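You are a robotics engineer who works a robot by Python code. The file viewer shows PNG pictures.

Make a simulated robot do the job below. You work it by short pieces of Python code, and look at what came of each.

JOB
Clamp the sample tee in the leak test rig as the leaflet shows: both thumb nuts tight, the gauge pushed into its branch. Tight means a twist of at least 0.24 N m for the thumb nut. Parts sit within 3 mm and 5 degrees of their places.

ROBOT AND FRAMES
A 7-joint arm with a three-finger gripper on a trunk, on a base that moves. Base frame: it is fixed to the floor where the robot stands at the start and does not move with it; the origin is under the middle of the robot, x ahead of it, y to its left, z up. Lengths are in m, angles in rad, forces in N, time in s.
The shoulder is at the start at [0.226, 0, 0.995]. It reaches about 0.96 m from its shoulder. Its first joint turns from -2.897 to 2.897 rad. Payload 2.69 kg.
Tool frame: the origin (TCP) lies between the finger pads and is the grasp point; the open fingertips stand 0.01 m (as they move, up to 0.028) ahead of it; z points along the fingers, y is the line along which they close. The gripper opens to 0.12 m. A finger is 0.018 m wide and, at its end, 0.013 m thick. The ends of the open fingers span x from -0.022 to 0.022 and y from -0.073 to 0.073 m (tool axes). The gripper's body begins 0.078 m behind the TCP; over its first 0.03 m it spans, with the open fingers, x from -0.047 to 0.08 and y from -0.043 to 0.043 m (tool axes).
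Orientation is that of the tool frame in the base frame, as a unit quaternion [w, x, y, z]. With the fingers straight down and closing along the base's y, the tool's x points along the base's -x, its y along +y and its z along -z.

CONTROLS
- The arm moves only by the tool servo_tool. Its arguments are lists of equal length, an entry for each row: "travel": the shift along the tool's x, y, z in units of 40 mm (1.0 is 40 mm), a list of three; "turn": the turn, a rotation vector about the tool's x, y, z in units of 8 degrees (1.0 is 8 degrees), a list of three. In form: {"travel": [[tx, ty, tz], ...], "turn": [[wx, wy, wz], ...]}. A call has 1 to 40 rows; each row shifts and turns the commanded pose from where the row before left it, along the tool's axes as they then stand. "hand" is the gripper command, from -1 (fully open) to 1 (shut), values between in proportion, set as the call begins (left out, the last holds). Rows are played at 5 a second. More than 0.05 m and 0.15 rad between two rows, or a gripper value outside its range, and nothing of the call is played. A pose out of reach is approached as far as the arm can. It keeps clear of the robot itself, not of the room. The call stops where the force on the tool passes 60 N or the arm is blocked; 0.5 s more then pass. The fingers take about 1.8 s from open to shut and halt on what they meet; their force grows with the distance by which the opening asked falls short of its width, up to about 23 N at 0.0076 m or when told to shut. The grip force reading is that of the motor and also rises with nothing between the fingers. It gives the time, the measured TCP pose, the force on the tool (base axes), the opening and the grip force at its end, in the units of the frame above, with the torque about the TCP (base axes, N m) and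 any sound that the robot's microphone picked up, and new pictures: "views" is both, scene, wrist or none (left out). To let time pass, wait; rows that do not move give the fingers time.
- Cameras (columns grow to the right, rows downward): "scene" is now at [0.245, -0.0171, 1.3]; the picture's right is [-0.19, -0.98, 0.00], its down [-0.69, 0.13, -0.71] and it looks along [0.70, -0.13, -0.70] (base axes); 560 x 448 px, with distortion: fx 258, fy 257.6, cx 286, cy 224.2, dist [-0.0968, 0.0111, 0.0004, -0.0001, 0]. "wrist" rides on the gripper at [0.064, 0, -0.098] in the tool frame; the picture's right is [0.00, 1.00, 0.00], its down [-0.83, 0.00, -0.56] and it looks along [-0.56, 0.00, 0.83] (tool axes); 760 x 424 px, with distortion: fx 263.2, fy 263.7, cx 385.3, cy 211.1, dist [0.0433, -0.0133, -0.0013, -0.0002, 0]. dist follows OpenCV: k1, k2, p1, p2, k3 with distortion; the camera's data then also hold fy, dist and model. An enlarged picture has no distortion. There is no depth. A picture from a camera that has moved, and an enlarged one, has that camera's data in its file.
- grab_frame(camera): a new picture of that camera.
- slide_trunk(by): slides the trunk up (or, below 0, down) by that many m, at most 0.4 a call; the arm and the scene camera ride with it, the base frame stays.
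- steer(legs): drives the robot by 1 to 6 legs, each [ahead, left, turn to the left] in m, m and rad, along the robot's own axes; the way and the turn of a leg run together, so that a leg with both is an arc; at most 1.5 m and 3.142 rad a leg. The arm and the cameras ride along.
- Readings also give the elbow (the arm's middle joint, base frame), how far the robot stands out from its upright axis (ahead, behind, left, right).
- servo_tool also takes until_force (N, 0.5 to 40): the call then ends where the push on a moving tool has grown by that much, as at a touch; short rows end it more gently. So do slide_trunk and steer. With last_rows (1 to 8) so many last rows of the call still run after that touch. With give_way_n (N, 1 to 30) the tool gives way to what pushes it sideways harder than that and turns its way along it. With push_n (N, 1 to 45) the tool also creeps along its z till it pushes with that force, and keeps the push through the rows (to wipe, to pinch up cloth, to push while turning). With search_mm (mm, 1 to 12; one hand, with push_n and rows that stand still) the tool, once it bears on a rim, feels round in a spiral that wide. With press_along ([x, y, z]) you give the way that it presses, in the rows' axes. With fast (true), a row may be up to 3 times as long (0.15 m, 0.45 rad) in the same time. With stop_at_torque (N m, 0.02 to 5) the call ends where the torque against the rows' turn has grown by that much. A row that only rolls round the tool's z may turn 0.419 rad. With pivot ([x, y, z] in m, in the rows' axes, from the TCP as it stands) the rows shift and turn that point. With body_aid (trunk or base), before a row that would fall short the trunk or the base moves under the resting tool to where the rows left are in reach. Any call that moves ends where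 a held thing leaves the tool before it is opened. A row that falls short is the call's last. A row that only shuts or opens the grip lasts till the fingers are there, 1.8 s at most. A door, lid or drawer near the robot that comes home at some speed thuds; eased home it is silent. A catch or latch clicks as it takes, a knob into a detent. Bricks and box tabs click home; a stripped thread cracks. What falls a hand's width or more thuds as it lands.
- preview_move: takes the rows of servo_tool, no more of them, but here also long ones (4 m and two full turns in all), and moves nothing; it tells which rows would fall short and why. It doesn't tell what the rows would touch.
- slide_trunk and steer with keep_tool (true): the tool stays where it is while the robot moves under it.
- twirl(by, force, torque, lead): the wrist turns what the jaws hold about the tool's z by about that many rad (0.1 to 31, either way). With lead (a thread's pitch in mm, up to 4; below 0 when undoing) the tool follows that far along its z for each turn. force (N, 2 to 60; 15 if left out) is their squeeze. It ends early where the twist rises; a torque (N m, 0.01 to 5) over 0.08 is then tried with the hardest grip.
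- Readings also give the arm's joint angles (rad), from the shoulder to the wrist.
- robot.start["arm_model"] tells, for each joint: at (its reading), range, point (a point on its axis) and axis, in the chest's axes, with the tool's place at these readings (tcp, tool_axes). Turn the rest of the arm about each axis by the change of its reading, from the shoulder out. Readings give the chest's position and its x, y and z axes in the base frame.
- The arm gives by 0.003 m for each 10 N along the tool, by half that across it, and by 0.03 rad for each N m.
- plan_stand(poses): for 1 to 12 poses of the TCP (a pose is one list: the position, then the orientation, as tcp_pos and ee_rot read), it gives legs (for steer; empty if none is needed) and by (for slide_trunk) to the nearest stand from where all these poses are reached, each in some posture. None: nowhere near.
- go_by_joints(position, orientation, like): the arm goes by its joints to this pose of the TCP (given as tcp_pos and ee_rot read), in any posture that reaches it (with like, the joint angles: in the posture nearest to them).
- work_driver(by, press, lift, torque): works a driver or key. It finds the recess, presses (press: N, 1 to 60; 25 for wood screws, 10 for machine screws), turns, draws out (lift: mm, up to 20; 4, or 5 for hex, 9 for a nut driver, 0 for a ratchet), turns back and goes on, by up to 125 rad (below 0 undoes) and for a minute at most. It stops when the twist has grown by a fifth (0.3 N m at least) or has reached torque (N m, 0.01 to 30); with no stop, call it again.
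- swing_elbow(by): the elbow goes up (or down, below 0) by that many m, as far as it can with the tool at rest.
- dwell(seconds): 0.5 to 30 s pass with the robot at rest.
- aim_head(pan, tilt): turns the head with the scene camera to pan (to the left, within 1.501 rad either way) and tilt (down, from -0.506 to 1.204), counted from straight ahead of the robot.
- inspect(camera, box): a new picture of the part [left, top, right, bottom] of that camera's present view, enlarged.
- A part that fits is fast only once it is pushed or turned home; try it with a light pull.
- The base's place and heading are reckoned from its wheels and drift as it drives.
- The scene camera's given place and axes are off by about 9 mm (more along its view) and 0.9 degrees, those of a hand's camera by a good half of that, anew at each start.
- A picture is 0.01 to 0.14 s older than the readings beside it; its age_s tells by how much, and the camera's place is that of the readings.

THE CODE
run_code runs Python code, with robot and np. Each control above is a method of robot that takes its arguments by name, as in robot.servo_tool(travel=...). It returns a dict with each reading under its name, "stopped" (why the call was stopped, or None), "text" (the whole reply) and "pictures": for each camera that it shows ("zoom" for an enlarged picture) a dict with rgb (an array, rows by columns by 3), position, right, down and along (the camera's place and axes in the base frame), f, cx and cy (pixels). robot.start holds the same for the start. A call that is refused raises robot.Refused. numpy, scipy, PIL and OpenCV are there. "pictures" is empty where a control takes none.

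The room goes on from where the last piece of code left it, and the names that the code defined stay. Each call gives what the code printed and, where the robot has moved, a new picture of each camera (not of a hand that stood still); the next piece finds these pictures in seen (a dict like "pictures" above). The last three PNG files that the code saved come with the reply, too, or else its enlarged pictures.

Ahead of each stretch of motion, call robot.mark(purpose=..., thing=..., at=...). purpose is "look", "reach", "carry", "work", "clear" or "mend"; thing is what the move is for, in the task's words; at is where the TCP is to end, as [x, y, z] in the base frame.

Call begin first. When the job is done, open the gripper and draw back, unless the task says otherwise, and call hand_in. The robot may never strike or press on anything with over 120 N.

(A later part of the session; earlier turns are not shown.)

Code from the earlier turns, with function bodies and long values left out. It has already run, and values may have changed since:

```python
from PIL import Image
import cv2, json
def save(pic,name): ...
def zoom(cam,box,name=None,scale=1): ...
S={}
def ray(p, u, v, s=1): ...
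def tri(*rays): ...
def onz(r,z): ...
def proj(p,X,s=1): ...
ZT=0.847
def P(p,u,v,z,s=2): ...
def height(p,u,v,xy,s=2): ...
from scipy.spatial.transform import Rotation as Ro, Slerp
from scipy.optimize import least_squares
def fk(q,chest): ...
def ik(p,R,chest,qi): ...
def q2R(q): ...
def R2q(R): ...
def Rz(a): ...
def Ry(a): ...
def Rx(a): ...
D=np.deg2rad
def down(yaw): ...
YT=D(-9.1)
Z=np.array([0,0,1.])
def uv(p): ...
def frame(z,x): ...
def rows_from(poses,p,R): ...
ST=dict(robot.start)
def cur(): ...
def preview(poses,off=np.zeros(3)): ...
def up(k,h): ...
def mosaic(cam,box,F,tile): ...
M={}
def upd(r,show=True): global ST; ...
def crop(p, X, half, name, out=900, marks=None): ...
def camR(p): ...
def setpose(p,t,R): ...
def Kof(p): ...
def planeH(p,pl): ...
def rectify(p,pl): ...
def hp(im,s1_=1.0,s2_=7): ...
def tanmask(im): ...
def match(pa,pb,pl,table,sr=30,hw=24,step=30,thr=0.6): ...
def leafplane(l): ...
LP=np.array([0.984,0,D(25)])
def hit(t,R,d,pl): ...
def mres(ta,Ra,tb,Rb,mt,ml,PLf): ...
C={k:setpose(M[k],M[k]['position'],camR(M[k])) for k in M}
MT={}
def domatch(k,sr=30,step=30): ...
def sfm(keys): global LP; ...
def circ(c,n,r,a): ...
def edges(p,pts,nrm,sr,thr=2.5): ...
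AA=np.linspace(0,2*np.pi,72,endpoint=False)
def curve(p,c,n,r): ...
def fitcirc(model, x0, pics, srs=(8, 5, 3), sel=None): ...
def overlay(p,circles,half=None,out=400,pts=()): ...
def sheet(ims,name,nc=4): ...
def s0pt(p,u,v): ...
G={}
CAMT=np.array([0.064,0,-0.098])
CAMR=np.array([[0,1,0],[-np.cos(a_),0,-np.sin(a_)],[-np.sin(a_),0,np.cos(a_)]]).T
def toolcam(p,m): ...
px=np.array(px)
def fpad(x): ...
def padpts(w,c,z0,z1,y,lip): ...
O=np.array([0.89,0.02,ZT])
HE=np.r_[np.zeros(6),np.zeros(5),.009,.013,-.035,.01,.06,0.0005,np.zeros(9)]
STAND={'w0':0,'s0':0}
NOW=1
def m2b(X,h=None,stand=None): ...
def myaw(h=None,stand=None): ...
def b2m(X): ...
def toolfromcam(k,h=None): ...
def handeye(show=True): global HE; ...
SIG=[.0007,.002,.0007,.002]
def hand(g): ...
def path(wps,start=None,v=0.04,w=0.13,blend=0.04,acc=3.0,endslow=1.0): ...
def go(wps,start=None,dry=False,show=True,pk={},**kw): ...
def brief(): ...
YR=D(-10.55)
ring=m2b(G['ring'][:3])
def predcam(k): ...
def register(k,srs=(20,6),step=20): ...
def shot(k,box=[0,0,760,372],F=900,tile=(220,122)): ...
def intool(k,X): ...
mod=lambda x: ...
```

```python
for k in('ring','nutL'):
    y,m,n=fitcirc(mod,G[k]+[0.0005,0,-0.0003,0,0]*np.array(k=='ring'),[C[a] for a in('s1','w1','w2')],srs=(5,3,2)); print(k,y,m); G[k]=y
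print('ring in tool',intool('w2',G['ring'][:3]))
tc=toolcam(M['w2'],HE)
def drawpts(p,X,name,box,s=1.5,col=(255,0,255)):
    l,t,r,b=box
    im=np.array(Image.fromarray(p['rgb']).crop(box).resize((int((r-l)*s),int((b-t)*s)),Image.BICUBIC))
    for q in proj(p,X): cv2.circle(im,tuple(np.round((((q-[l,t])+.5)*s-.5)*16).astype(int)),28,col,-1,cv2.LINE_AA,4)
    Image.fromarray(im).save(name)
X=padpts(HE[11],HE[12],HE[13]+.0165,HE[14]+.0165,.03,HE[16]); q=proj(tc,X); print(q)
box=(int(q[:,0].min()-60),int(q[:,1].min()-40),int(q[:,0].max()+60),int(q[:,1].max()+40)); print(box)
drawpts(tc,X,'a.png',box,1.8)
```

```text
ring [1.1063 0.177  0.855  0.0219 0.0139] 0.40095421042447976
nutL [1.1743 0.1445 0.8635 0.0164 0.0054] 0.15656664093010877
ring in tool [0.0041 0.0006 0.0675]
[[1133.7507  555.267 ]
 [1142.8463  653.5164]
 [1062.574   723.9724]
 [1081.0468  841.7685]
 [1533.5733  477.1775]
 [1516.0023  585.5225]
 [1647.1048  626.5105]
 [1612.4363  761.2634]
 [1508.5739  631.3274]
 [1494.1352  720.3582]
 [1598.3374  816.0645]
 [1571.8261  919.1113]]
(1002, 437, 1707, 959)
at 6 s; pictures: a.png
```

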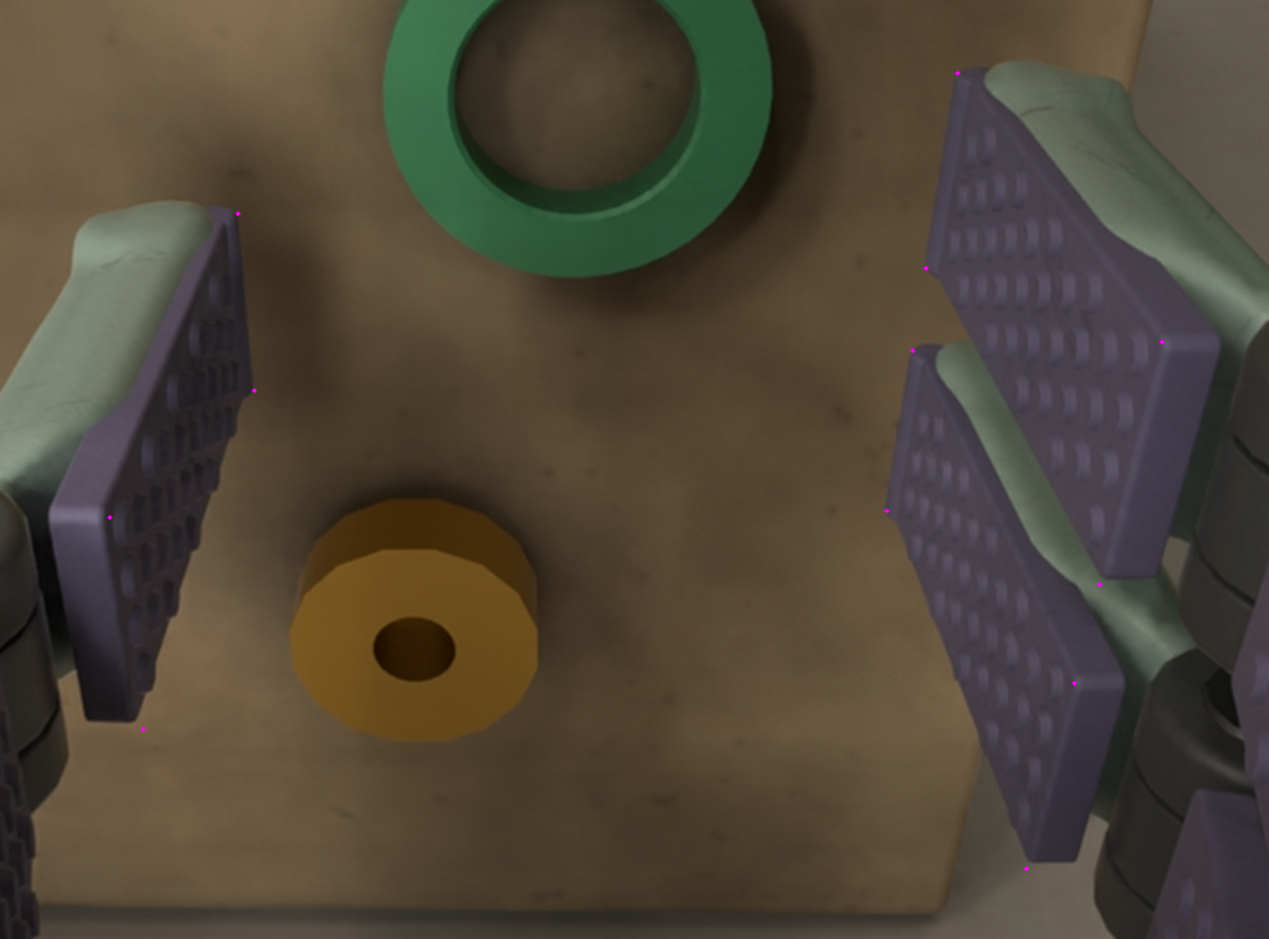

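```python
ZB=m2b(O)[2]
ring=m2b(G['ring'][:3]); st=toolfromcam('w2')
pg=np.array([ring[0],ring[1],ZB+0.0295]); print(st[0],pg)
robot.mark(purpose='reach',thing='green seal ring',at=pg.tolist())
go([(pg+Z*0.02,down(YR)),(pg,down(YR))],start=st,pk=dict(v=0.015,blend=0.01))
def grip(g,n=1):
    upd(robot.servo_tool(travel=[[0,0,0]]*n,turn=[[0,0,0]]*n,hand=hand(g)),False); brief()
if abs(ST['ft_force'][2])<4: grip(0.035)
```

```text
[1.0932 0.1672 0.9325] [1.0892 0.1685 0.8868]
{'stopped': None, 't': 7.8, 'tcp_pos': [1.0886, 0.1691, 0.8879], 'ee_rot': [-0.001, 0.093, 0.996, 0.0], 'ft_force': [-0.6, 0.9, -0.2], 'ft_torque': [0.04, 0.01, 0.02], 'finger_gap': 0.0602, 'gripper_force': 0.0, 'joint angles': [-0.838, 1.759, 1.597, 1.119, -1.752, -1.63, -0.099], 'elbow': [0.733, 0.2403, 1.0962], 'trunk travel left (down, up)': [-0.606, 0.007]}
["joints allow a turn about the tool's z of: [2.967, -2.967]"]
{'stopped': None, 't': 9.1, 'tcp_pos': [1.0893, 0.1691, 0.8889], 'ee_rot': [0.0, 0.093, 0.996, 0.0], 'ft_force': [-0.2, 0.0, 2.5], 'ft_torque': [-0.03, -0.03, 0.02], 'finger_gap': 0.0407, 'gripper_force': 13.3, 'joint angles': [-0.838, 1.759, 1.597, 1.121, -1.752, -1.63, -0.101], 'elbow': [0.733, 0.2403, 1.0962], 'trunk travel left (down, up)': [-0.606, 0.007]}
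['mean force: [0.16, -0.22, 1.12]', "joints allow a turn about the tool's z of: [2.967, -2.967]"]
at 9 s; pictures: scene, wrist
```

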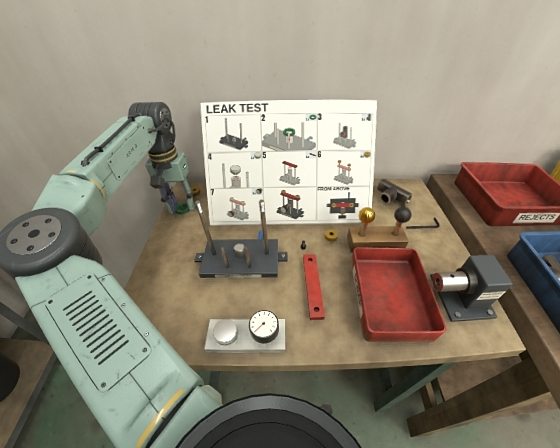

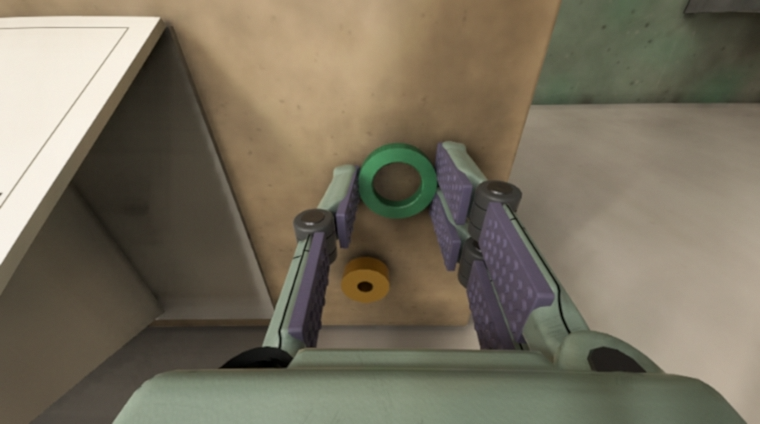

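```python
shot('w3'); handeye()
tc=toolcam(M['w3'],HE)
x=intool('w3',G['ring'][:3]); print('expected',x,'tool',toolfromcam('w3')[0],m2b(O)[2])
EZ=np.array([0,0,1.])
modr=lambda x:[(x[:3],EZ,0.0211)]
y,m,n=fitcirc(modr,x,[tc],srs=(12,6,3)); print(y,m)
q=proj(tc,[[.024,.032,-.023],[.011,-.032,-.023]]); print(q)
ims=[overlay(tc,modr(y))]
for x0,c in((.0245,(.032,-.023)),(.0115,(-.032,-.023))):
    mk=lambda x:[([x0,x[0],x[1]],[1,0,0],x[2])]
    ims.append(overlay(tc,mk([*c,.008])))
sheet(ims,'a.png',3)
for u,v,x0 in((521,197,.023),(294,224,.010)):
    o,d=ray(toolcam(seen['wrist'],HE),u,v); print(o+d*(x0-o[0])/d[0])
```

```text
w3 n 28 2 med 0.144 sd [0.22 0.66 0.25 4.31 1.63 0.77]
mount [ 2.1 -6.7 -4.8  0.8  8.7 -7.5] +- [0.6 0.2 1.1 0.7 0.7 1.5]
map [ -9.1  -3.4  10.6   3.2 -36.2] +- [0.7 0.5 1.2 1.4 1.6]
pad [  8.8  12.9 -36.2  10.1  59.9   1.3] stands [-1.5  2.   1.7  0.   0.   0.   0.   0.   0. ]
w0 [ 0.  -0.8  0.6 -1.7 -1.1  1.5 -0.   0.8  0.9 -1.3  0.2 -1.5]
w1 [-0.1 -0.4 -0.4  1.1 -0.4  3.4  0.4  0.2  1.  -1.4 -1.7 -1.9]
w2 [-0.9 -0.9 -0.9 -2.2 -3.7  2.3  0.   1.2 -0.8 -2.3  0.1 -4.6]
w3 [-0.3 -0.1 -0.3  5.3  2.7  1.7  0.8  0.1  0.   4.4  3.9 -1.3]
expected [-0.     -0.0005  0.0233] tool [1.089  0.169  0.8886] 0.8575646475858074
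[-0.0003  0.0001  0.0231] 0.15060469980356736
[[1670.4608  621.903 ]
 [1047.6875  724.8264]]
[ 0.023   0.0376 -0.0281]
[ 0.01   -0.0391 -0.026 ]
at 9 s; pictures: a.png
```

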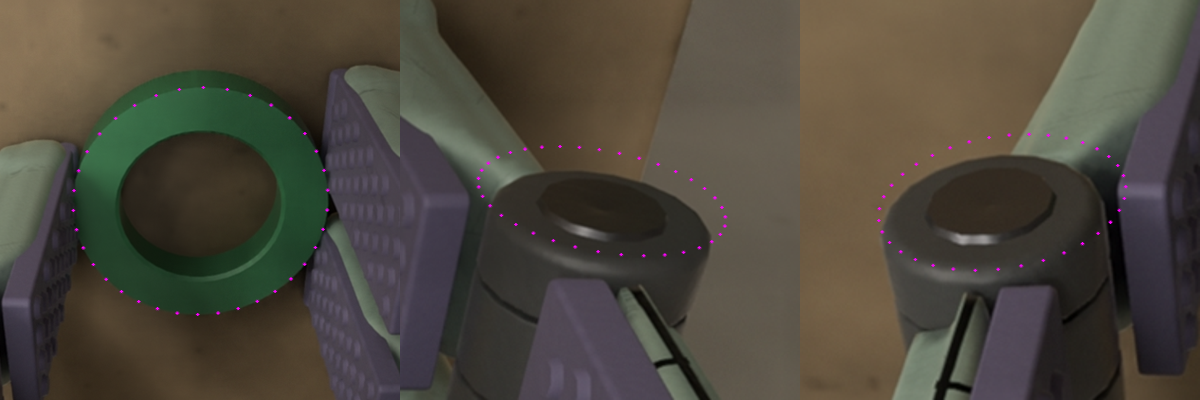

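```python
ringT=y.copy()
G['studR']=G['studL'].copy(); G['studR'][:2]=2*G['spigot'][:2]-G['studL'][:2]
sp=m2b(G['spigot'][:3]); d_=m2b(G['studL'][:3])-m2b(G['studR'][:3]); YR=-np.arctan2(d_[0],d_[1]); print(sp,np.rad2deg(YR))
p0,R0=cur()
tgt=sp+Z*(0.008+0.031)
robot.mark(purpose='carry',thing='green seal ring',at=[float(sp[0]),float(sp[1]),0.905])
go([([p0[0]-0.01,p0[1],0.96],down(YR)),([1.0,0.135,1.08],down(YR)),([sp[0],sp[1],1.08],down(YR)),(tgt,down(YR))],pk=dict(blend=[0.03,0.04,0.022],endslow=2))
shot('w4')
```

```text
[0.881  0.0166 0.8956] -10.43797528739926
{'stopped': None, 't': 13.2, 'tcp_pos': [0.8791, 0.0177, 0.9327], 'ee_rot': [0.0, 0.093, 0.996, 0.0], 'ft_force': [0.5, -0.4, -0.7], 'ft_torque': [0.0, 0.03, 0.01], 'finger_gap': 0.0407, 'gripper_force': 13.6, 'joint angles': [-1.136, 1.88, 1.37, 2.056, -1.937, -1.597, -0.773], 'elbow': [0.6462, 0.2907, 1.1476], 'trunk travel left (down, up)': [-0.606, 0.007]}
["joints allow a turn about the tool's z of: [3.84, -2.269]"]
w4 n 213 148 med 0.081 sd [0.07 0.05 0.07 0.12 0.43 0.1 ]
at 13 s; pictures: scene, wrist, 175_zoom.png, 176_zoom.png, 177_zoom.png
```

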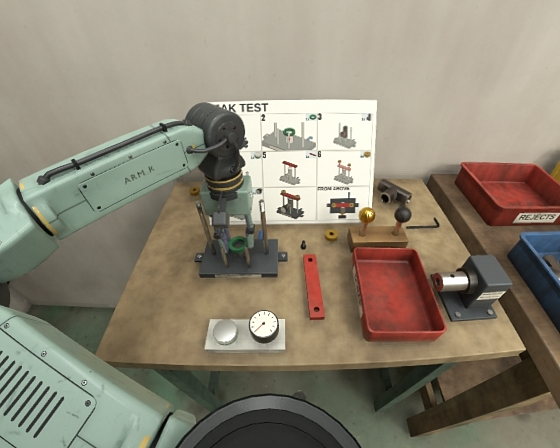

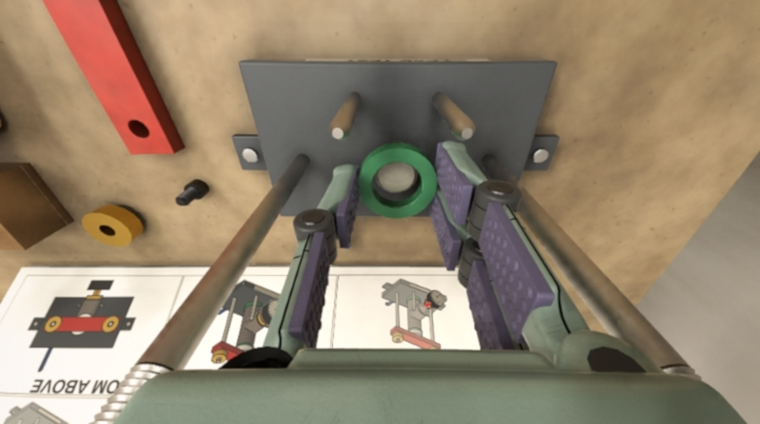

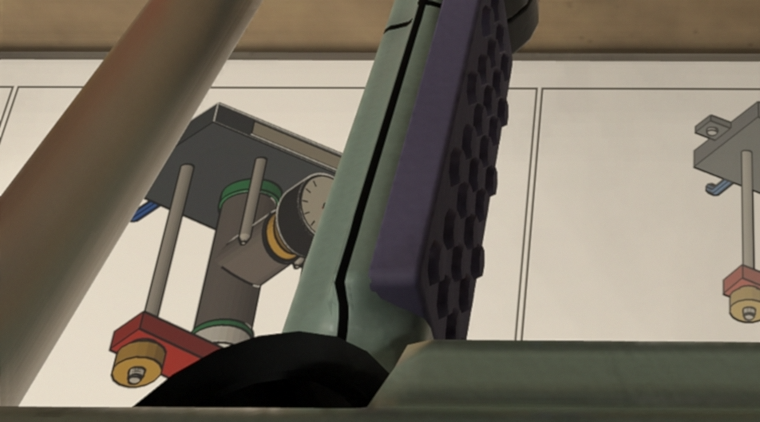

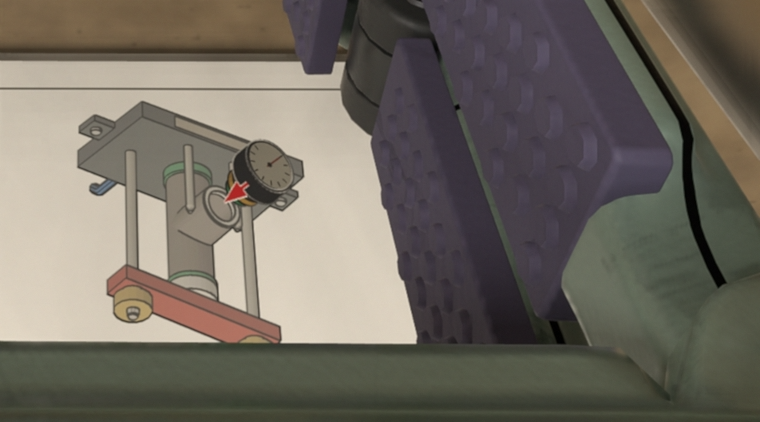

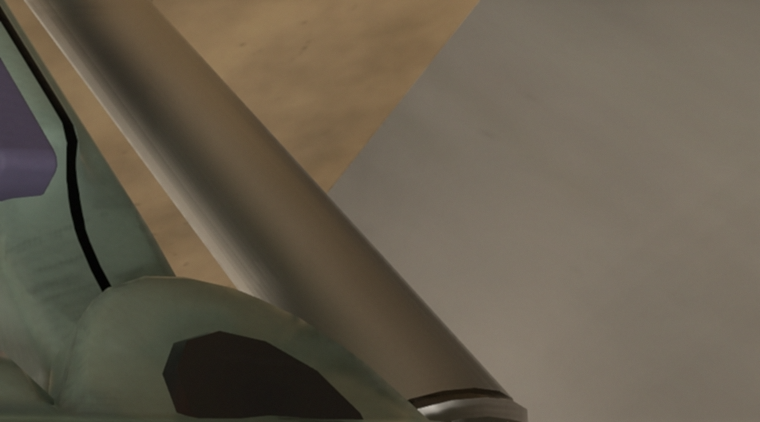

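```python
del MT['w3']
sfm(['s0','w0','w1','w2','w4']); handeye()
tc=toolcam(M['w4'],HE)
ringT,m,n=fitcirc(modr,ringT,[tc],srs=(8,5,3)); print('ring',ringT,m)
print('spigot in tool',intool('w4',G['spigot'][:3]),'tool',toolfromcam('w4'))
# plate height
a=ray(C['s1'],604.5,573.5,.5); b=ray(C['w4'],*proj(M['w4'],sum(ray(seen['wrist'],239,62)))[0]); print('plate corner',m2b(tri(a,b)[0]),m2b(O))
sheet([overlay(tc,modr(ringT))]+[overlay(C['w4'],[(G[k][:3],Z,G[k][3])]) for k in('spigot','pinL','pinR','nutR')],'a.png',3)
```

```text
s0 472 403 med 0.081 dpos [-7.3672 -0.157  -1.2127] drot [ 0.6328 -0.5079 -0.1547]
w0 189 40 med 0.065 dpos [-5.8787  8.4729  4.2235] drot [-0.1317  0.503   0.05  ]
w1 264 94 med 0.081 dpos [1.4291 8.4507 5.5615] drot [-0.1441  0.4036  0.1295]
w2 37 36 med 0.08 dpos [11.811   4.1371  0.0569] drot [-0.1117  0.5284 -0.031 ]
w4 213 148 med 0.08 dpos [ 2.7212 -2.3495  0.3427] drot [-0.0538  0.4615  0.1422]
s1 [ 0.6435 -0.4881 -0.    ] [ 0.9852 -0.0233  0.5238]
mount [ 2.2 -6.4 -4.7  2.5  7.5 -6.5] +- [0.6 0.2 1.1 0.7 0.7 1.4]
map [ -9.1  -3.1  10.6   2.5 -36.1] +- [0.7 0.4 1.2 1.3 1.5]
pad [  8.8  12.9 -36.1  10.1  59.9   1.3] stands [-1.7  1.6  1.6  0.   0.   0.   0.   0.   0. ]
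w0 [ 0.  -0.8  0.6 -0.2  0.1  1.5 -0.   0.8  0.9  0.2  1.3 -1.5]
w1 [-0.  -0.2 -0.3  2.4  0.8  3.6  0.5  0.5  1.  -0.1 -0.4 -1.7]
w2 [-1.  -0.9 -0.9 -0.8 -2.3  2.5 -0.   1.2 -0.8 -0.8  1.4 -4.5]
w4 [ 1.  -0.6 -0.1 -0.1 -0.1  1.2 -0.6 -0.  -0.4  0.1  0.3 -1.5]
ring [-0.0004  0.0001  0.0232] 0.1304467685187817
spigot in tool [-0.0009 -0.      0.037 ] tool (array([0.8801, 0.0171, 0.9326]), array([[-0.9829,  0.1839,  0.0001],
       [ 0.1839,  0.9829, -0.0001],
       [-0.0001, -0.    , -1.    ]]))
plate corner [ 0.8124 -0.0578  0.8698] [0.8809 0.0169 0.8576]
at 13 s; pictures: a.png
```

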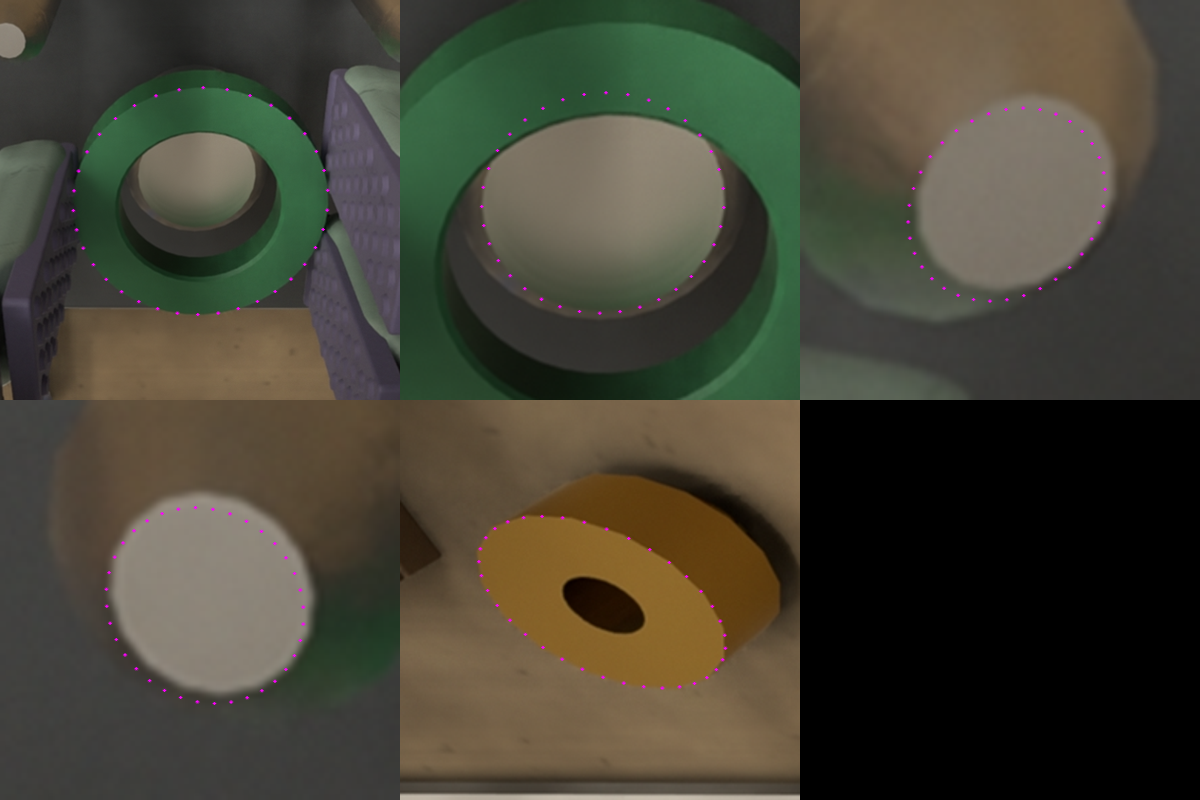

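```python
def rel(ds,R=None,**kw):
    # world-frame steps
    R=cur()[1] if R is None else R
    T=[(R.T@np.array(d,float)/0.04).tolist() for d in ds]
    upd(robot.servo_tool(travel=T,turn=[[0,0,0]]*len(T),**kw),False); brief()
R=toolfromcam('w4')[1]
robot.mark(purpose='carry',thing='green seal ring',at=[0.8806,0.0169,0.9046])
rel([R@[-0.0004,-0.0001,0.004]]+[-Z*0.005]*4+[-Z*0.002]*2+[-Z*0.001]*3,R,until_force=3)
```

```text
{'stopped': "stopped in row 10: the force on the tool changed by as much as was asked; the commanded pose now lies on the row's line, as far along as the tool got", 't': 15.8, 'tcp_pos': [0.8809, 0.0173, 0.9045], 'ee_rot': [0.0, 0.093, 0.996, 0.0], 'ft_force': [-1.0, 0.0, 0.2], 'ft_torque': [0.05, -0.02, 0.0], 'finger_gap': 0.0407, 'gripper_force': 12.9, 'joint angles': [-1.134, 1.855, 1.428, 2.084, -1.888, -1.553, -0.784], 'elbow': [0.6495, 0.2958, 1.1341], 'trunk travel left (down, up)': [-0.606, 0.007]}
["joints allow a turn about the tool's z of: [3.84, -2.269]", "stopped in row 10: the force on the tool changed by as much as was asked; the commanded pose now lies on the row's line, as far along as the tool got"]
at 16 s; pictures: scene, wrist
```

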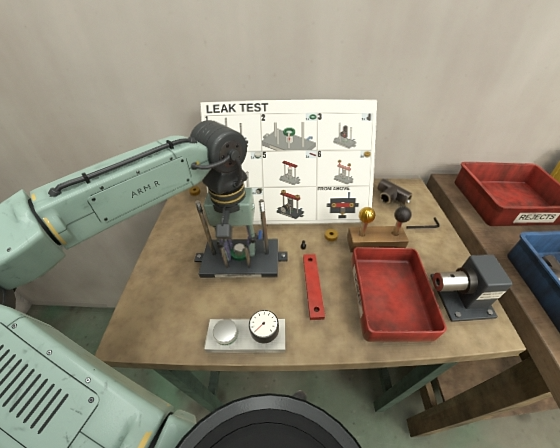

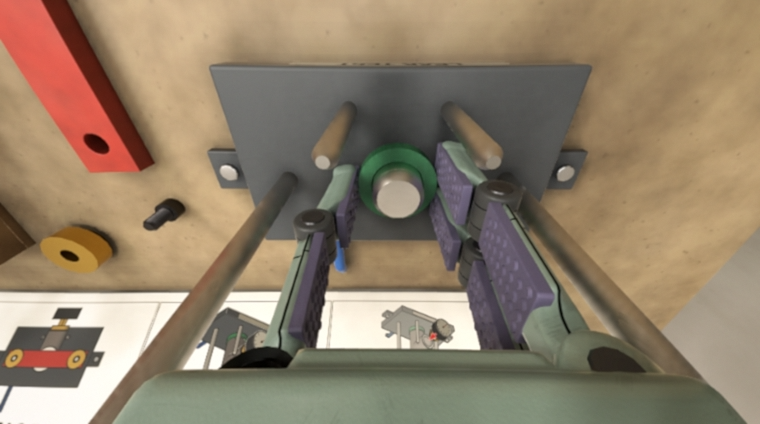

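```python
shot('w5')
t1_=crop(C['s1'],(1904,668),135,'a.png',1080)
t0_=crop(C['s0'],np.array([1.03,-.45,.867]),110,'b.png',1100)
```

```text
w5 n 155 75 med 0.075 sd [0.07 0.07 0.08 0.15 0.5  0.14]
a.png origin 1769 533 scale 4.0
b.png origin 1485 498 scale 5.0
at 16 s; pictures: a.png, b.png
```

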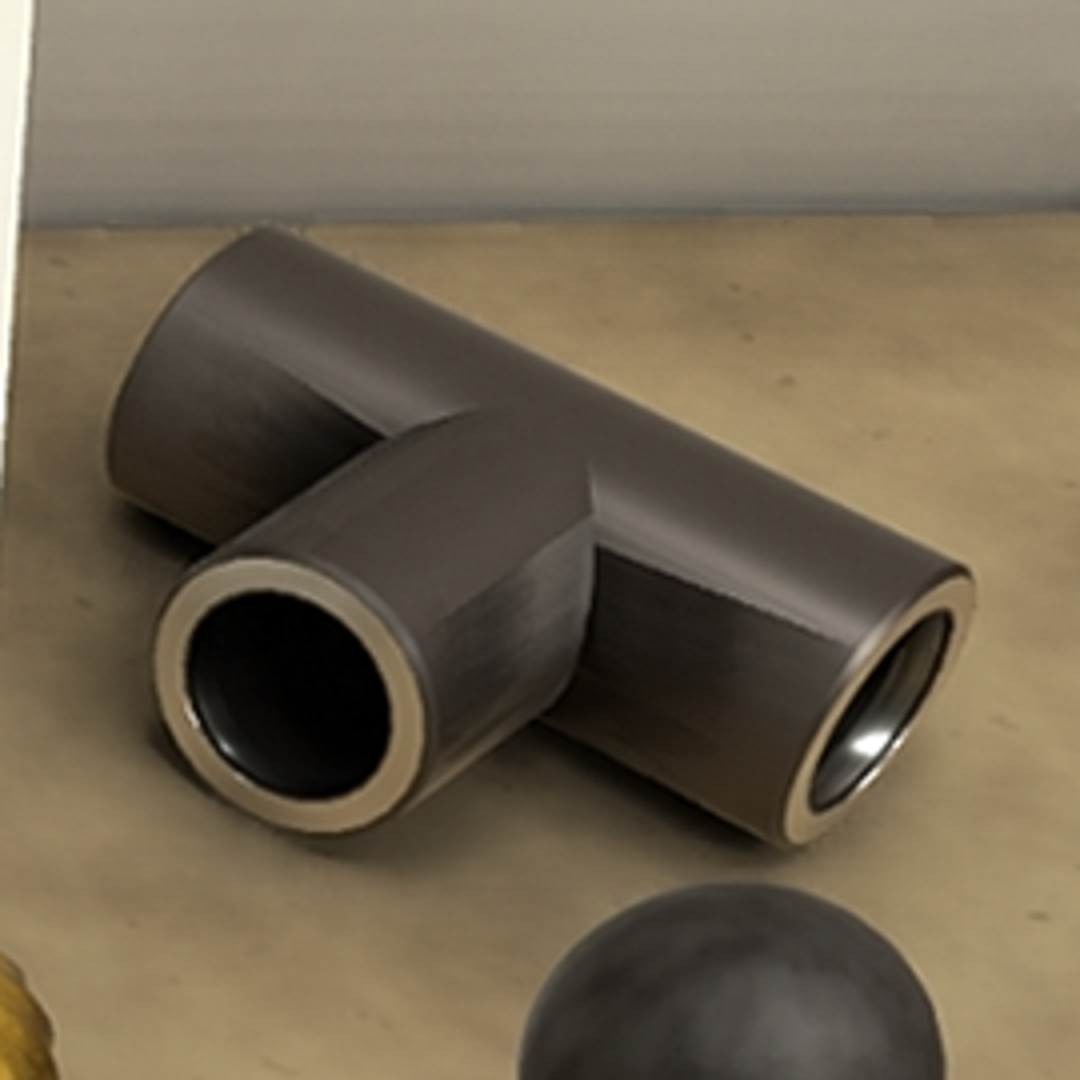

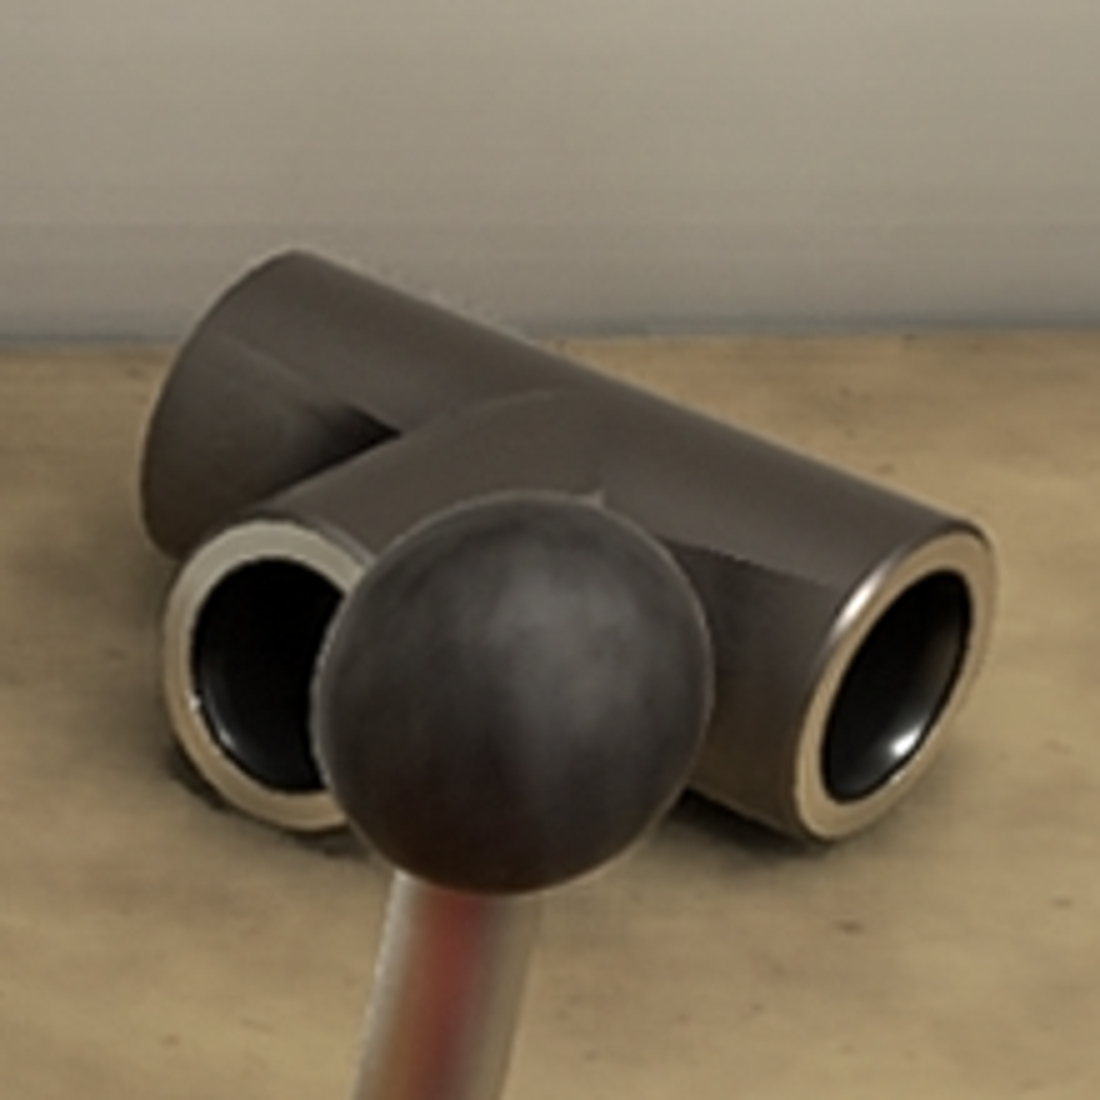

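```python
def inbase(k):
    sd=STAND.get(k,1); return setpose(C[k],m2b(C[k]['position']),Rz(myaw())@camR(C[k]))
eN,_=tri(ray(t1_,881,709),ray(t0_,897,686)); eB,_=tri(ray(t1_,289,695),ray(t0_,281,675)); eN=m2b(eN);eB=m2b(eB); print(eN,eB)
def teemod(x):
    c=x[:3]; r=np.array([np.cos(x[3]),np.sin(x[3]),0]); b=np.cross(r,Z)
    return [(c+r*x[4],r,x[7]),(c+b*x[5],b,x[7]),(c+r*x[4],r,x[8]),(c+b*x[5],b,x[8]),(c-r*(x[6]-0.001),r,x[8]+0.001)]
a0=D(209); r=np.array([np.cos(a0),np.sin(a0),0]); b=np.cross(r,Z); L1=(eN-eB)@r; L2=(eB-eN)@b; print(L1,L2)
x0=np.r_[eN-r*L1,a0,L1,L2,0.05,0.0145,0.0195]
pics=[inbase('s1'),inbase('s0')]
def sel(ip,j,X,a):
    if j<4: return np.ones(len(X),bool)
    c=X.mean(0); return ((X-c)*(pics[ip]['position']-X)).sum(1)>0
x,m,n=fitcirc(teemod,x0,pics,srs=(5,4,3,2,2),sel=sel); print(x,np.rad2deg(x[3]),m,n)
TEE=x
sheet([overlay(p,teemod(x),out=600) for p in pics],'a.png',2)
```

```text
[ 0.9803 -0.4618  0.8763] [ 0.9951 -0.3932  0.8778]
0.04625831075478671 0.05279038414437608
[ 1.0213 -0.438   0.8765  3.6541  0.0476  0.0502  0.048   0.0137  0.0177] 209.36344377805744 0.13780154526826996 609
at 16 s; pictures: a.png
```

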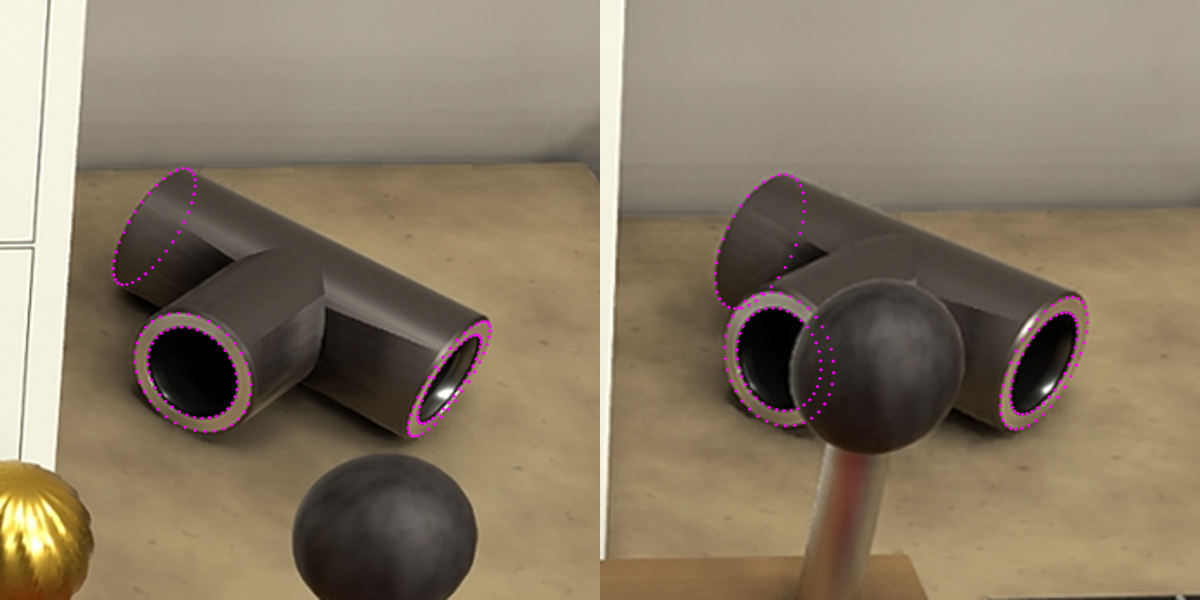

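```python
U=np.array([np.cos(YR),np.sin(YR),0]); V=np.array([-np.sin(YR),np.cos(YR),0])
U0=np.array([np.cos(YT),np.sin(YT),0]); V0=np.array([-np.sin(YT),np.cos(YT),0])
def leafplane(l):
    R=Rz(YT+l[1]); a=-R[:,1]; b=R[:,0]*np.sin(l[2])+Z*np.cos(l[2])
    return (l[0]*U0+0.255*V0+ZT*Z,a,b,0.0004,(1100,780))
sb=inbase('s1'); ZB=m2b(O)[2]
pl=leafplane(LP)
def onleaf(u,v):
    o,d=ray(C['s1'],u,v,.5); n=np.cross(pl[1],pl[2]); return m2b(o+d*((pl[0]-o)@n)/(d@n))
print('leaf',[uv(onleaf(*q)) for q in((371,63),(902,54),(405,430))])
print('table',[uv(P(sb,*q,ZB,.5)) for q in((305,303),(1035,293),(17,860))])
print('spigot',uv(m2b(G['spigot'][:3])),'nutL',uv(m2b(G['nutL'][:3])),'nutR',uv(m2b(G['nutR'][:3])),'tee',uv(TEE[:3]))
balls=[m2b(tri(ray(C['s1'],*a,.5),ray(C['s0'],*s0pt(S['tee'],*b)))[0]) for a,b in(((866,402),(119,466)),((975,401),(503,461)))]; print([uv(b) for b in balls])
gc=m2b(tri(ray(C['s1'],562,722,.5),ray(C['s0'],*s0pt(S['gauge'],751,377)))[0]); print('gauge',gc,uv(gc))
blk=m2b(tri(ray(C['s1'],993,479,.5),ray(C['s0'],*s0pt(S['tee'],587,776)))[0]); print('block',uv(blk),uv(P(sb,812,437,blk[2],.5)))
print('tray',[uv(P(sb,*q,ZB+.045,.5)) for q in((825,505),(1018,503),(870,745),(1120,750))],'screw',uv(P(sb,678,495,ZB,.5)))
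def boxpts(lo,hi,d=0.004):
    ax=[np.linspace(a,b,max(2,int((b-a)/d)+1)) for a,b in zip(lo,hi)]; g=np.stack(np.meshgrid(*ax,indexing='ij'),-1)
    m=np.ones(g.shape[:3],bool); m[1:-1,1:-1,1:-1]=False; return g[m]
def cylpts(a,b,r,n=12):
    a=np.array(a,float);b=np.array(b,float); return np.vstack([circ(a+(b-a)*t,b-a,r,AA[::3]) for t in np.linspace(0,1,n)])
def grippts(g):
    h=g/2
    return np.vstack([boxpts([-.022,h,-.02],[.022,h+.013,.028]),boxpts([-.009,-h-.013,-.02],[.009,-h,.028]),
      boxpts([-.024,min(h,.021),-.078],[.024,max(h+.019,.038),-.02]),boxpts([-.011,-max(h+.019,.038),-.078],[.011,-min(h,.021),-.02]),
      boxpts([-.047,-.043,-.15],[.047,.043,-.078],.006),boxpts([.047,-.022,-.13],[.085,.018,-.08],.006),cylpts([0,0,-.15],[0,0,-.28],.05)])
def sdbox(X,lo,hi):
    q=abs(X-(np.array(lo)+hi)/2)-(np.array(hi)-lo)/2; return np.linalg.norm(np.maximum(q,0),axis=1)+np.minimum(q.max(1),0)
def sdcyl(X,top,r):
    q=np.stack([np.linalg.norm(X[:,:2]-top[:2],axis=1)-r,X[:,2]-top[2]],1); return np.linalg.norm(np.maximum(q,0),axis=1)+np.minimum(q.max(1),0)
```

```text
leaf [array([1.1196, 0.2705, 1.1227]), array([ 1.1207, -0.149 ,  1.1228]), array([0.9698, 0.2702, 0.8634])]
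table [array([1.1777, 0.4236, 0.8576]), array([ 1.176 , -0.3727,  0.8576]), array([0.6283, 0.4227, 0.8576])]
spigot [0.8634 0.1762 0.8956] nutL [1.1106 0.3446 0.8735] nutR [ 0.9211 -0.0384  0.8737] tee [ 1.0837 -0.2457  0.8765]
[array([ 0.8987, -0.1041,  0.9544]), array([ 0.8977, -0.1836,  0.9547])]
gauge [ 0.6867 -0.0144  0.9164] [0.6779 0.1103 0.9164]
block [ 0.8767 -0.2096  0.892 ] [ 0.9252 -0.0789  0.892 ]
tray [array([ 0.8442, -0.0719,  0.9026]), array([ 0.8436, -0.2127,  0.9026]), array([ 0.6686, -0.0631,  0.9026]), array([ 0.664 , -0.2017,  0.9026])] screw [0.8945 0.0313 0.8576]
at 16 s; pictures: none, as the robot has not moved
```

```python
def xyz(u,v,z): return u*U+v*V+z*Z
def obstacles():
    ob={'table':lambda X:sdbox(X,[.628,-.375,0],[1.178,.424,ZB]),'wall':lambda X:1.18-X[:,0],
    'leaf':lambda X:np.maximum(sdbox(X,[.965,-.15,0],[1.18,.271,1.125]),(-(X[:,0]-.9698)*.866+(X[:,2]-.8634)*.5)),
    'plate':lambda X:sdbox(X,[.81,.09,0],[.912,.262,.8735]),'block':lambda X:sdbox(X,[.875,-.21,0],[.926,-.078,.892]),
    'tray':lambda X:sdbox(X,[.66,-.215,0],[.85,-.06,.907]),'holder':lambda X:sdbox(X,[.69,-.35,0],[.8,-.19,.95]),
    'bench':lambda X:sdbox(X,[.5,-1.2,0],[1.18,-.385,.885]),'bins':lambda X:sdbox(X,[.55,-1.2,0],[1.18,-.43,.96]),
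    'screw':lambda X:sdcyl(X,np.array([.8945,.0313,.885]),.006),'stand':lambda X:sdbox(X,[.648,.074,0],[.708,.218,.874]),
    'gauge':lambda X:sdcyl(X,uv(gc),.025)}
    for k,r in(('studL',.005),('studR',.005),('pinL',.004),('pinR',.004),('spigot',.0125)):
        ob[k]=(lambda X,c=uv(m2b(G[k][:3])),r=r:sdcyl(X,c,r))
    for i,b in enumerate(balls): ob['ball%d'%i]=(lambda X,c=uv(b):np.minimum(np.linalg.norm(X-c,axis=1)-.018,sdcyl(X,c,.007)))
    return ob
OB=obstacles()
def clear(poses,pts,n=5,sub=3,skip=()):
    best={}
    for i in range(len(poses)):
        for t in (np.arange(1,sub+1)/sub if i else [1]):
            a=poses[max(i-1,0)];b=poses[i]
            p=a[0]+(b[0]-a[0])*t;R=a[1]@Ro.from_rotvec(Ro.from_matrix(a[1].T@b[1]).as_rotvec()*t).as_matrix()
            X=(pts@R.T+p)@np.stack([U,V,Z],1)
            for k,f in OB.items():
                if k in skip: continue
                d=f(X).min()
                if d<best.get(k,(9,))[0]: best[k]=(d,i)
    print('clear',[(k,round(float(d)*1000),i) for k,(d,i) in sorted(best.items(),key=lambda e:e[1][0])[:n]])
c=TEE[:3].copy(); r=np.array([np.cos(TEE[3]),np.sin(TEE[3]),0]); b=np.cross(r,Z)
be=D(60); zc=0.0205; dd=0.0155
def teegrasp(c,r,n):
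    R=frame(-r*np.cos(be)-n*np.sin(be),n); return c+r*(0.048-dd)-R[:,2]*zc,R
gT=teegrasp(c,r,Z)
sp=m2b(G['spigot'][:3]); cR=np.array([sp[0],sp[1],0.8735+0.008+0.048]); gR=teegrasp(cR,Z,V)
teeW=np.vstack([cylpts(c-r*.048,c+r*.048,.019,20),cylpts(c,c+b*.05,.019)]); teeT=(teeW-gT[0])@gT[1]
print(gT[0],gR[0]); clear([gT],grippts(.038)); clear([gR],grippts(.038)); clear([gR],teeT)
st=toolfromcam('w5')
pre=(gT[0]-gT[1][:,2]*0.055,gT[1])
w1=[(st[0]+Z*0.175,st[1]),(xyz(.88,.08,1.085),down(YR-D(25))),(xyz(.97,-.27,1.04),Ro.from_rotvec(-b*D(8)*0).as_matrix()@gT[1]),pre]
ps=go(w1,start=st,dry=True,pk=dict(blend=[.02,.04,.05])); clear([st]+ps,grippts(.056),8)
mid=(xyz(.84,-.12,1.08),Rz(D(-25))@gR[1])
w2=[(gT[0]+Z*.04,gT[1]),(xyz(.97,-.26,1.03),Ro.from_rotvec(b*D(35)).as_matrix()@gT[1]),mid,(xyz(.77,.05,1.075),gR[1]),(gR[0]-U*.07+Z*.10,gR[1]),(gR[0]+Z*.09,gR[1]),(gR[0]+Z*.035,gR[1])]
ps2=path(w2,gT); print(len(ps2)); clear(ps2,grippts(.038),8); clear(ps2,teeT,8)
print(preview(w1+[gT]+w2+[gR]))
```

```text
[ 0.984  -0.4589  0.8943] [0.8842 0.0343 0.9723]
clear [('table', 1, 0), ('bench', 60, 0), ('bins', 61, 0), ('wall', 83, 0), ('leaf', 85, 0)]
clear [('studL', 10, 0), ('pinL', 23, 0), ('pinR', 23, 0), ('studR', 42, 0), ('spigot', 44, 0)]
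clear [('pinL', 1, 0), ('pinR', 1, 0), ('spigot', 6, 0), ('plate', 8, 0), ('table', 24, 0)]
30 every row is in reach
clear [('plate', 3, 0), ('studR', 8, 0), ('studL', 8, 0), ('pinL', 9, 0), ('spigot', 15, 0), ('table', 19, 0), ('pinR', 21, 0), ('ball1', 48, 23)]
28
clear [('table', 9, 0), ('studL', 14, 26), ('studR', 35, 17), ('ball1', 44, 9), ('leaf', 52, 5), ('pinR', 52, 27), ('pinL', 53, 27), ('bins', 64, 0)]
clear [('ball1', -10, 11), ('table', 8, 0), ('pinL', 15, 27), ('pinR', 15, 27), ('spigot', 22, 27), ('ball0', 25, 12), ('studR', 36, 25), ('studL', 36, 26)]
every row is in reach
at 16 s; pictures: scene, wrist
```

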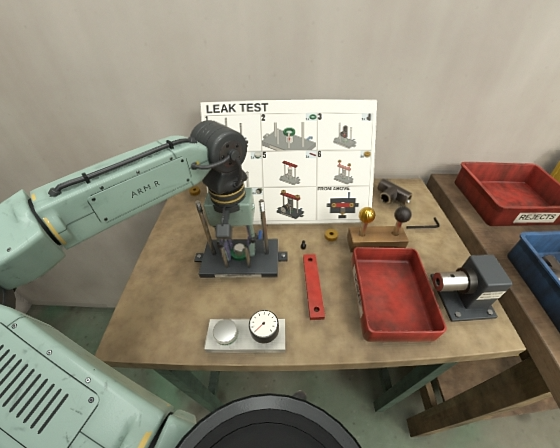

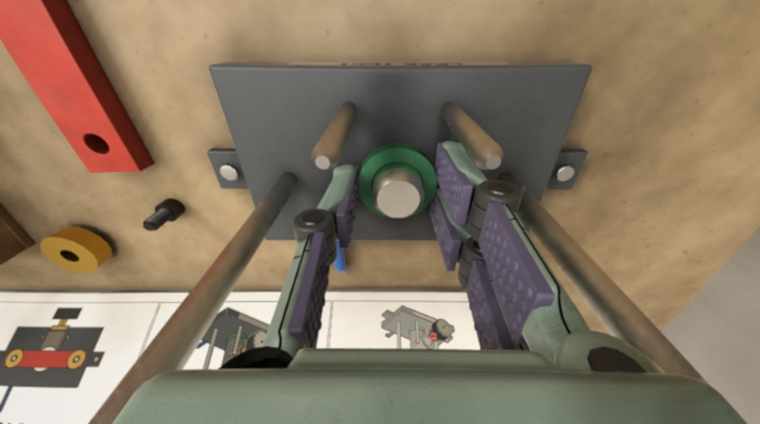

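```python
robot.mark(purpose='clear',thing='green seal ring',at=(st[0]+Z*0.175).tolist())
grip(0.054)
robot.mark(purpose='reach',thing='sample tee',at=gT[0].tolist())
go(w1,start=st,pk=dict(blend=[.02,.04,.05]))
shot('w6'); handeye()
sheet([overlay(inbase('w6'),teemod(TEE),out=700),np.array(Image.fromarray(zoom('scene',[190,195,290,280])['rgb']).resize((700,700)))],'a.png',2)
```

```text
{'stopped': None, 't': 16.6, 'tcp_pos': [0.8803, 0.0169, 0.9036], 'ee_rot': [0.0, 0.093, 0.996, 0.0], 'ft_force': [-0.1, -1.1, -0.1], 'ft_torque': [0.0, 0.02, 0.01], 'finger_gap': 0.0545, 'gripper_force': 0.0, 'joint angles': [-1.136, 1.855, 1.426, 2.087, -1.888, -1.553, -0.784], 'elbow': [0.6491, 0.2965, 1.1362], 'trunk travel left (down, up)': [-0.606, 0.007]}
['mean force: [-0.25, -0.21, 0.31]', "joints allow a turn about the tool's z of: [3.84, -2.269]"]
{'stopped': None, 't': 23.1, 'tcp_pos': [0.9589, -0.4722, 0.9414], 'ee_rot': [-0.067, 0.934, 0.243, 0.253], 'ft_force': [-0.1, -0.5, 0.5], 'ft_torque': [0.03, 0.01, -0.03], 'finger_gap': 0.0545, 'gripper_force': 0.0, 'joint angles': [0.435, 1.866, 1.744, 1.016, -1.408, -1.766, 1.258], 'elbow': [0.7704, -0.1785, 1.1289], 'trunk travel left (down, up)': [-0.606, 0.007]}
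["joints allow a turn about the tool's z of: [1.745, -4.363]"]
w6 n 69 32 med 0.115 sd [0.27 0.19 0.1  0.8  1.24 0.26]
mount [ 2.2 -6.3 -4.7  2.6  7.6 -5.7] +- [0.5 0.2 1.1 0.6 0.6 1. ]
map [ -9.1  -2.8  10.9   1.9 -37.1] +- [0.5 0.2 1.1 0.9 0.8]
pad [  8.8  12.9 -36.2  10.   59.9   1.3] stands [-2.4  1.4  1.3  0.   0.   0.   0.   0.   0. ]
w0 [ 0.  -0.8  0.6 -0.1 -0.   1.5 -0.   0.8  0.9  0.3  1.2 -1.5]
w1 [ 0.3 -0.2 -0.4  2.5  0.8  3.9  0.9  0.5  1.   0.1 -0.5 -1.5]
w2 [-1.1 -1.  -0.8 -0.7 -2.5  2.7 -0.1  1.1 -0.7 -0.7  1.3 -4.3]
w4 [ 1.1 -0.4  0.   0.1 -0.2  1.4 -0.5  0.2 -0.3  0.2  0.1 -1.2]
w5 [-0.4 -0.2 -0.   0.1 -0.5  1.5 -0.5  0.4  0.3  2.2 -0.6 -1.6]
w6 [-0.9 -0.5 -0.1  1.5  0.5  1.7  1.   0.1 -0.4  2.4  0.2 -1.6]
at 23 s; pictures: scene, wrist, a.png
```

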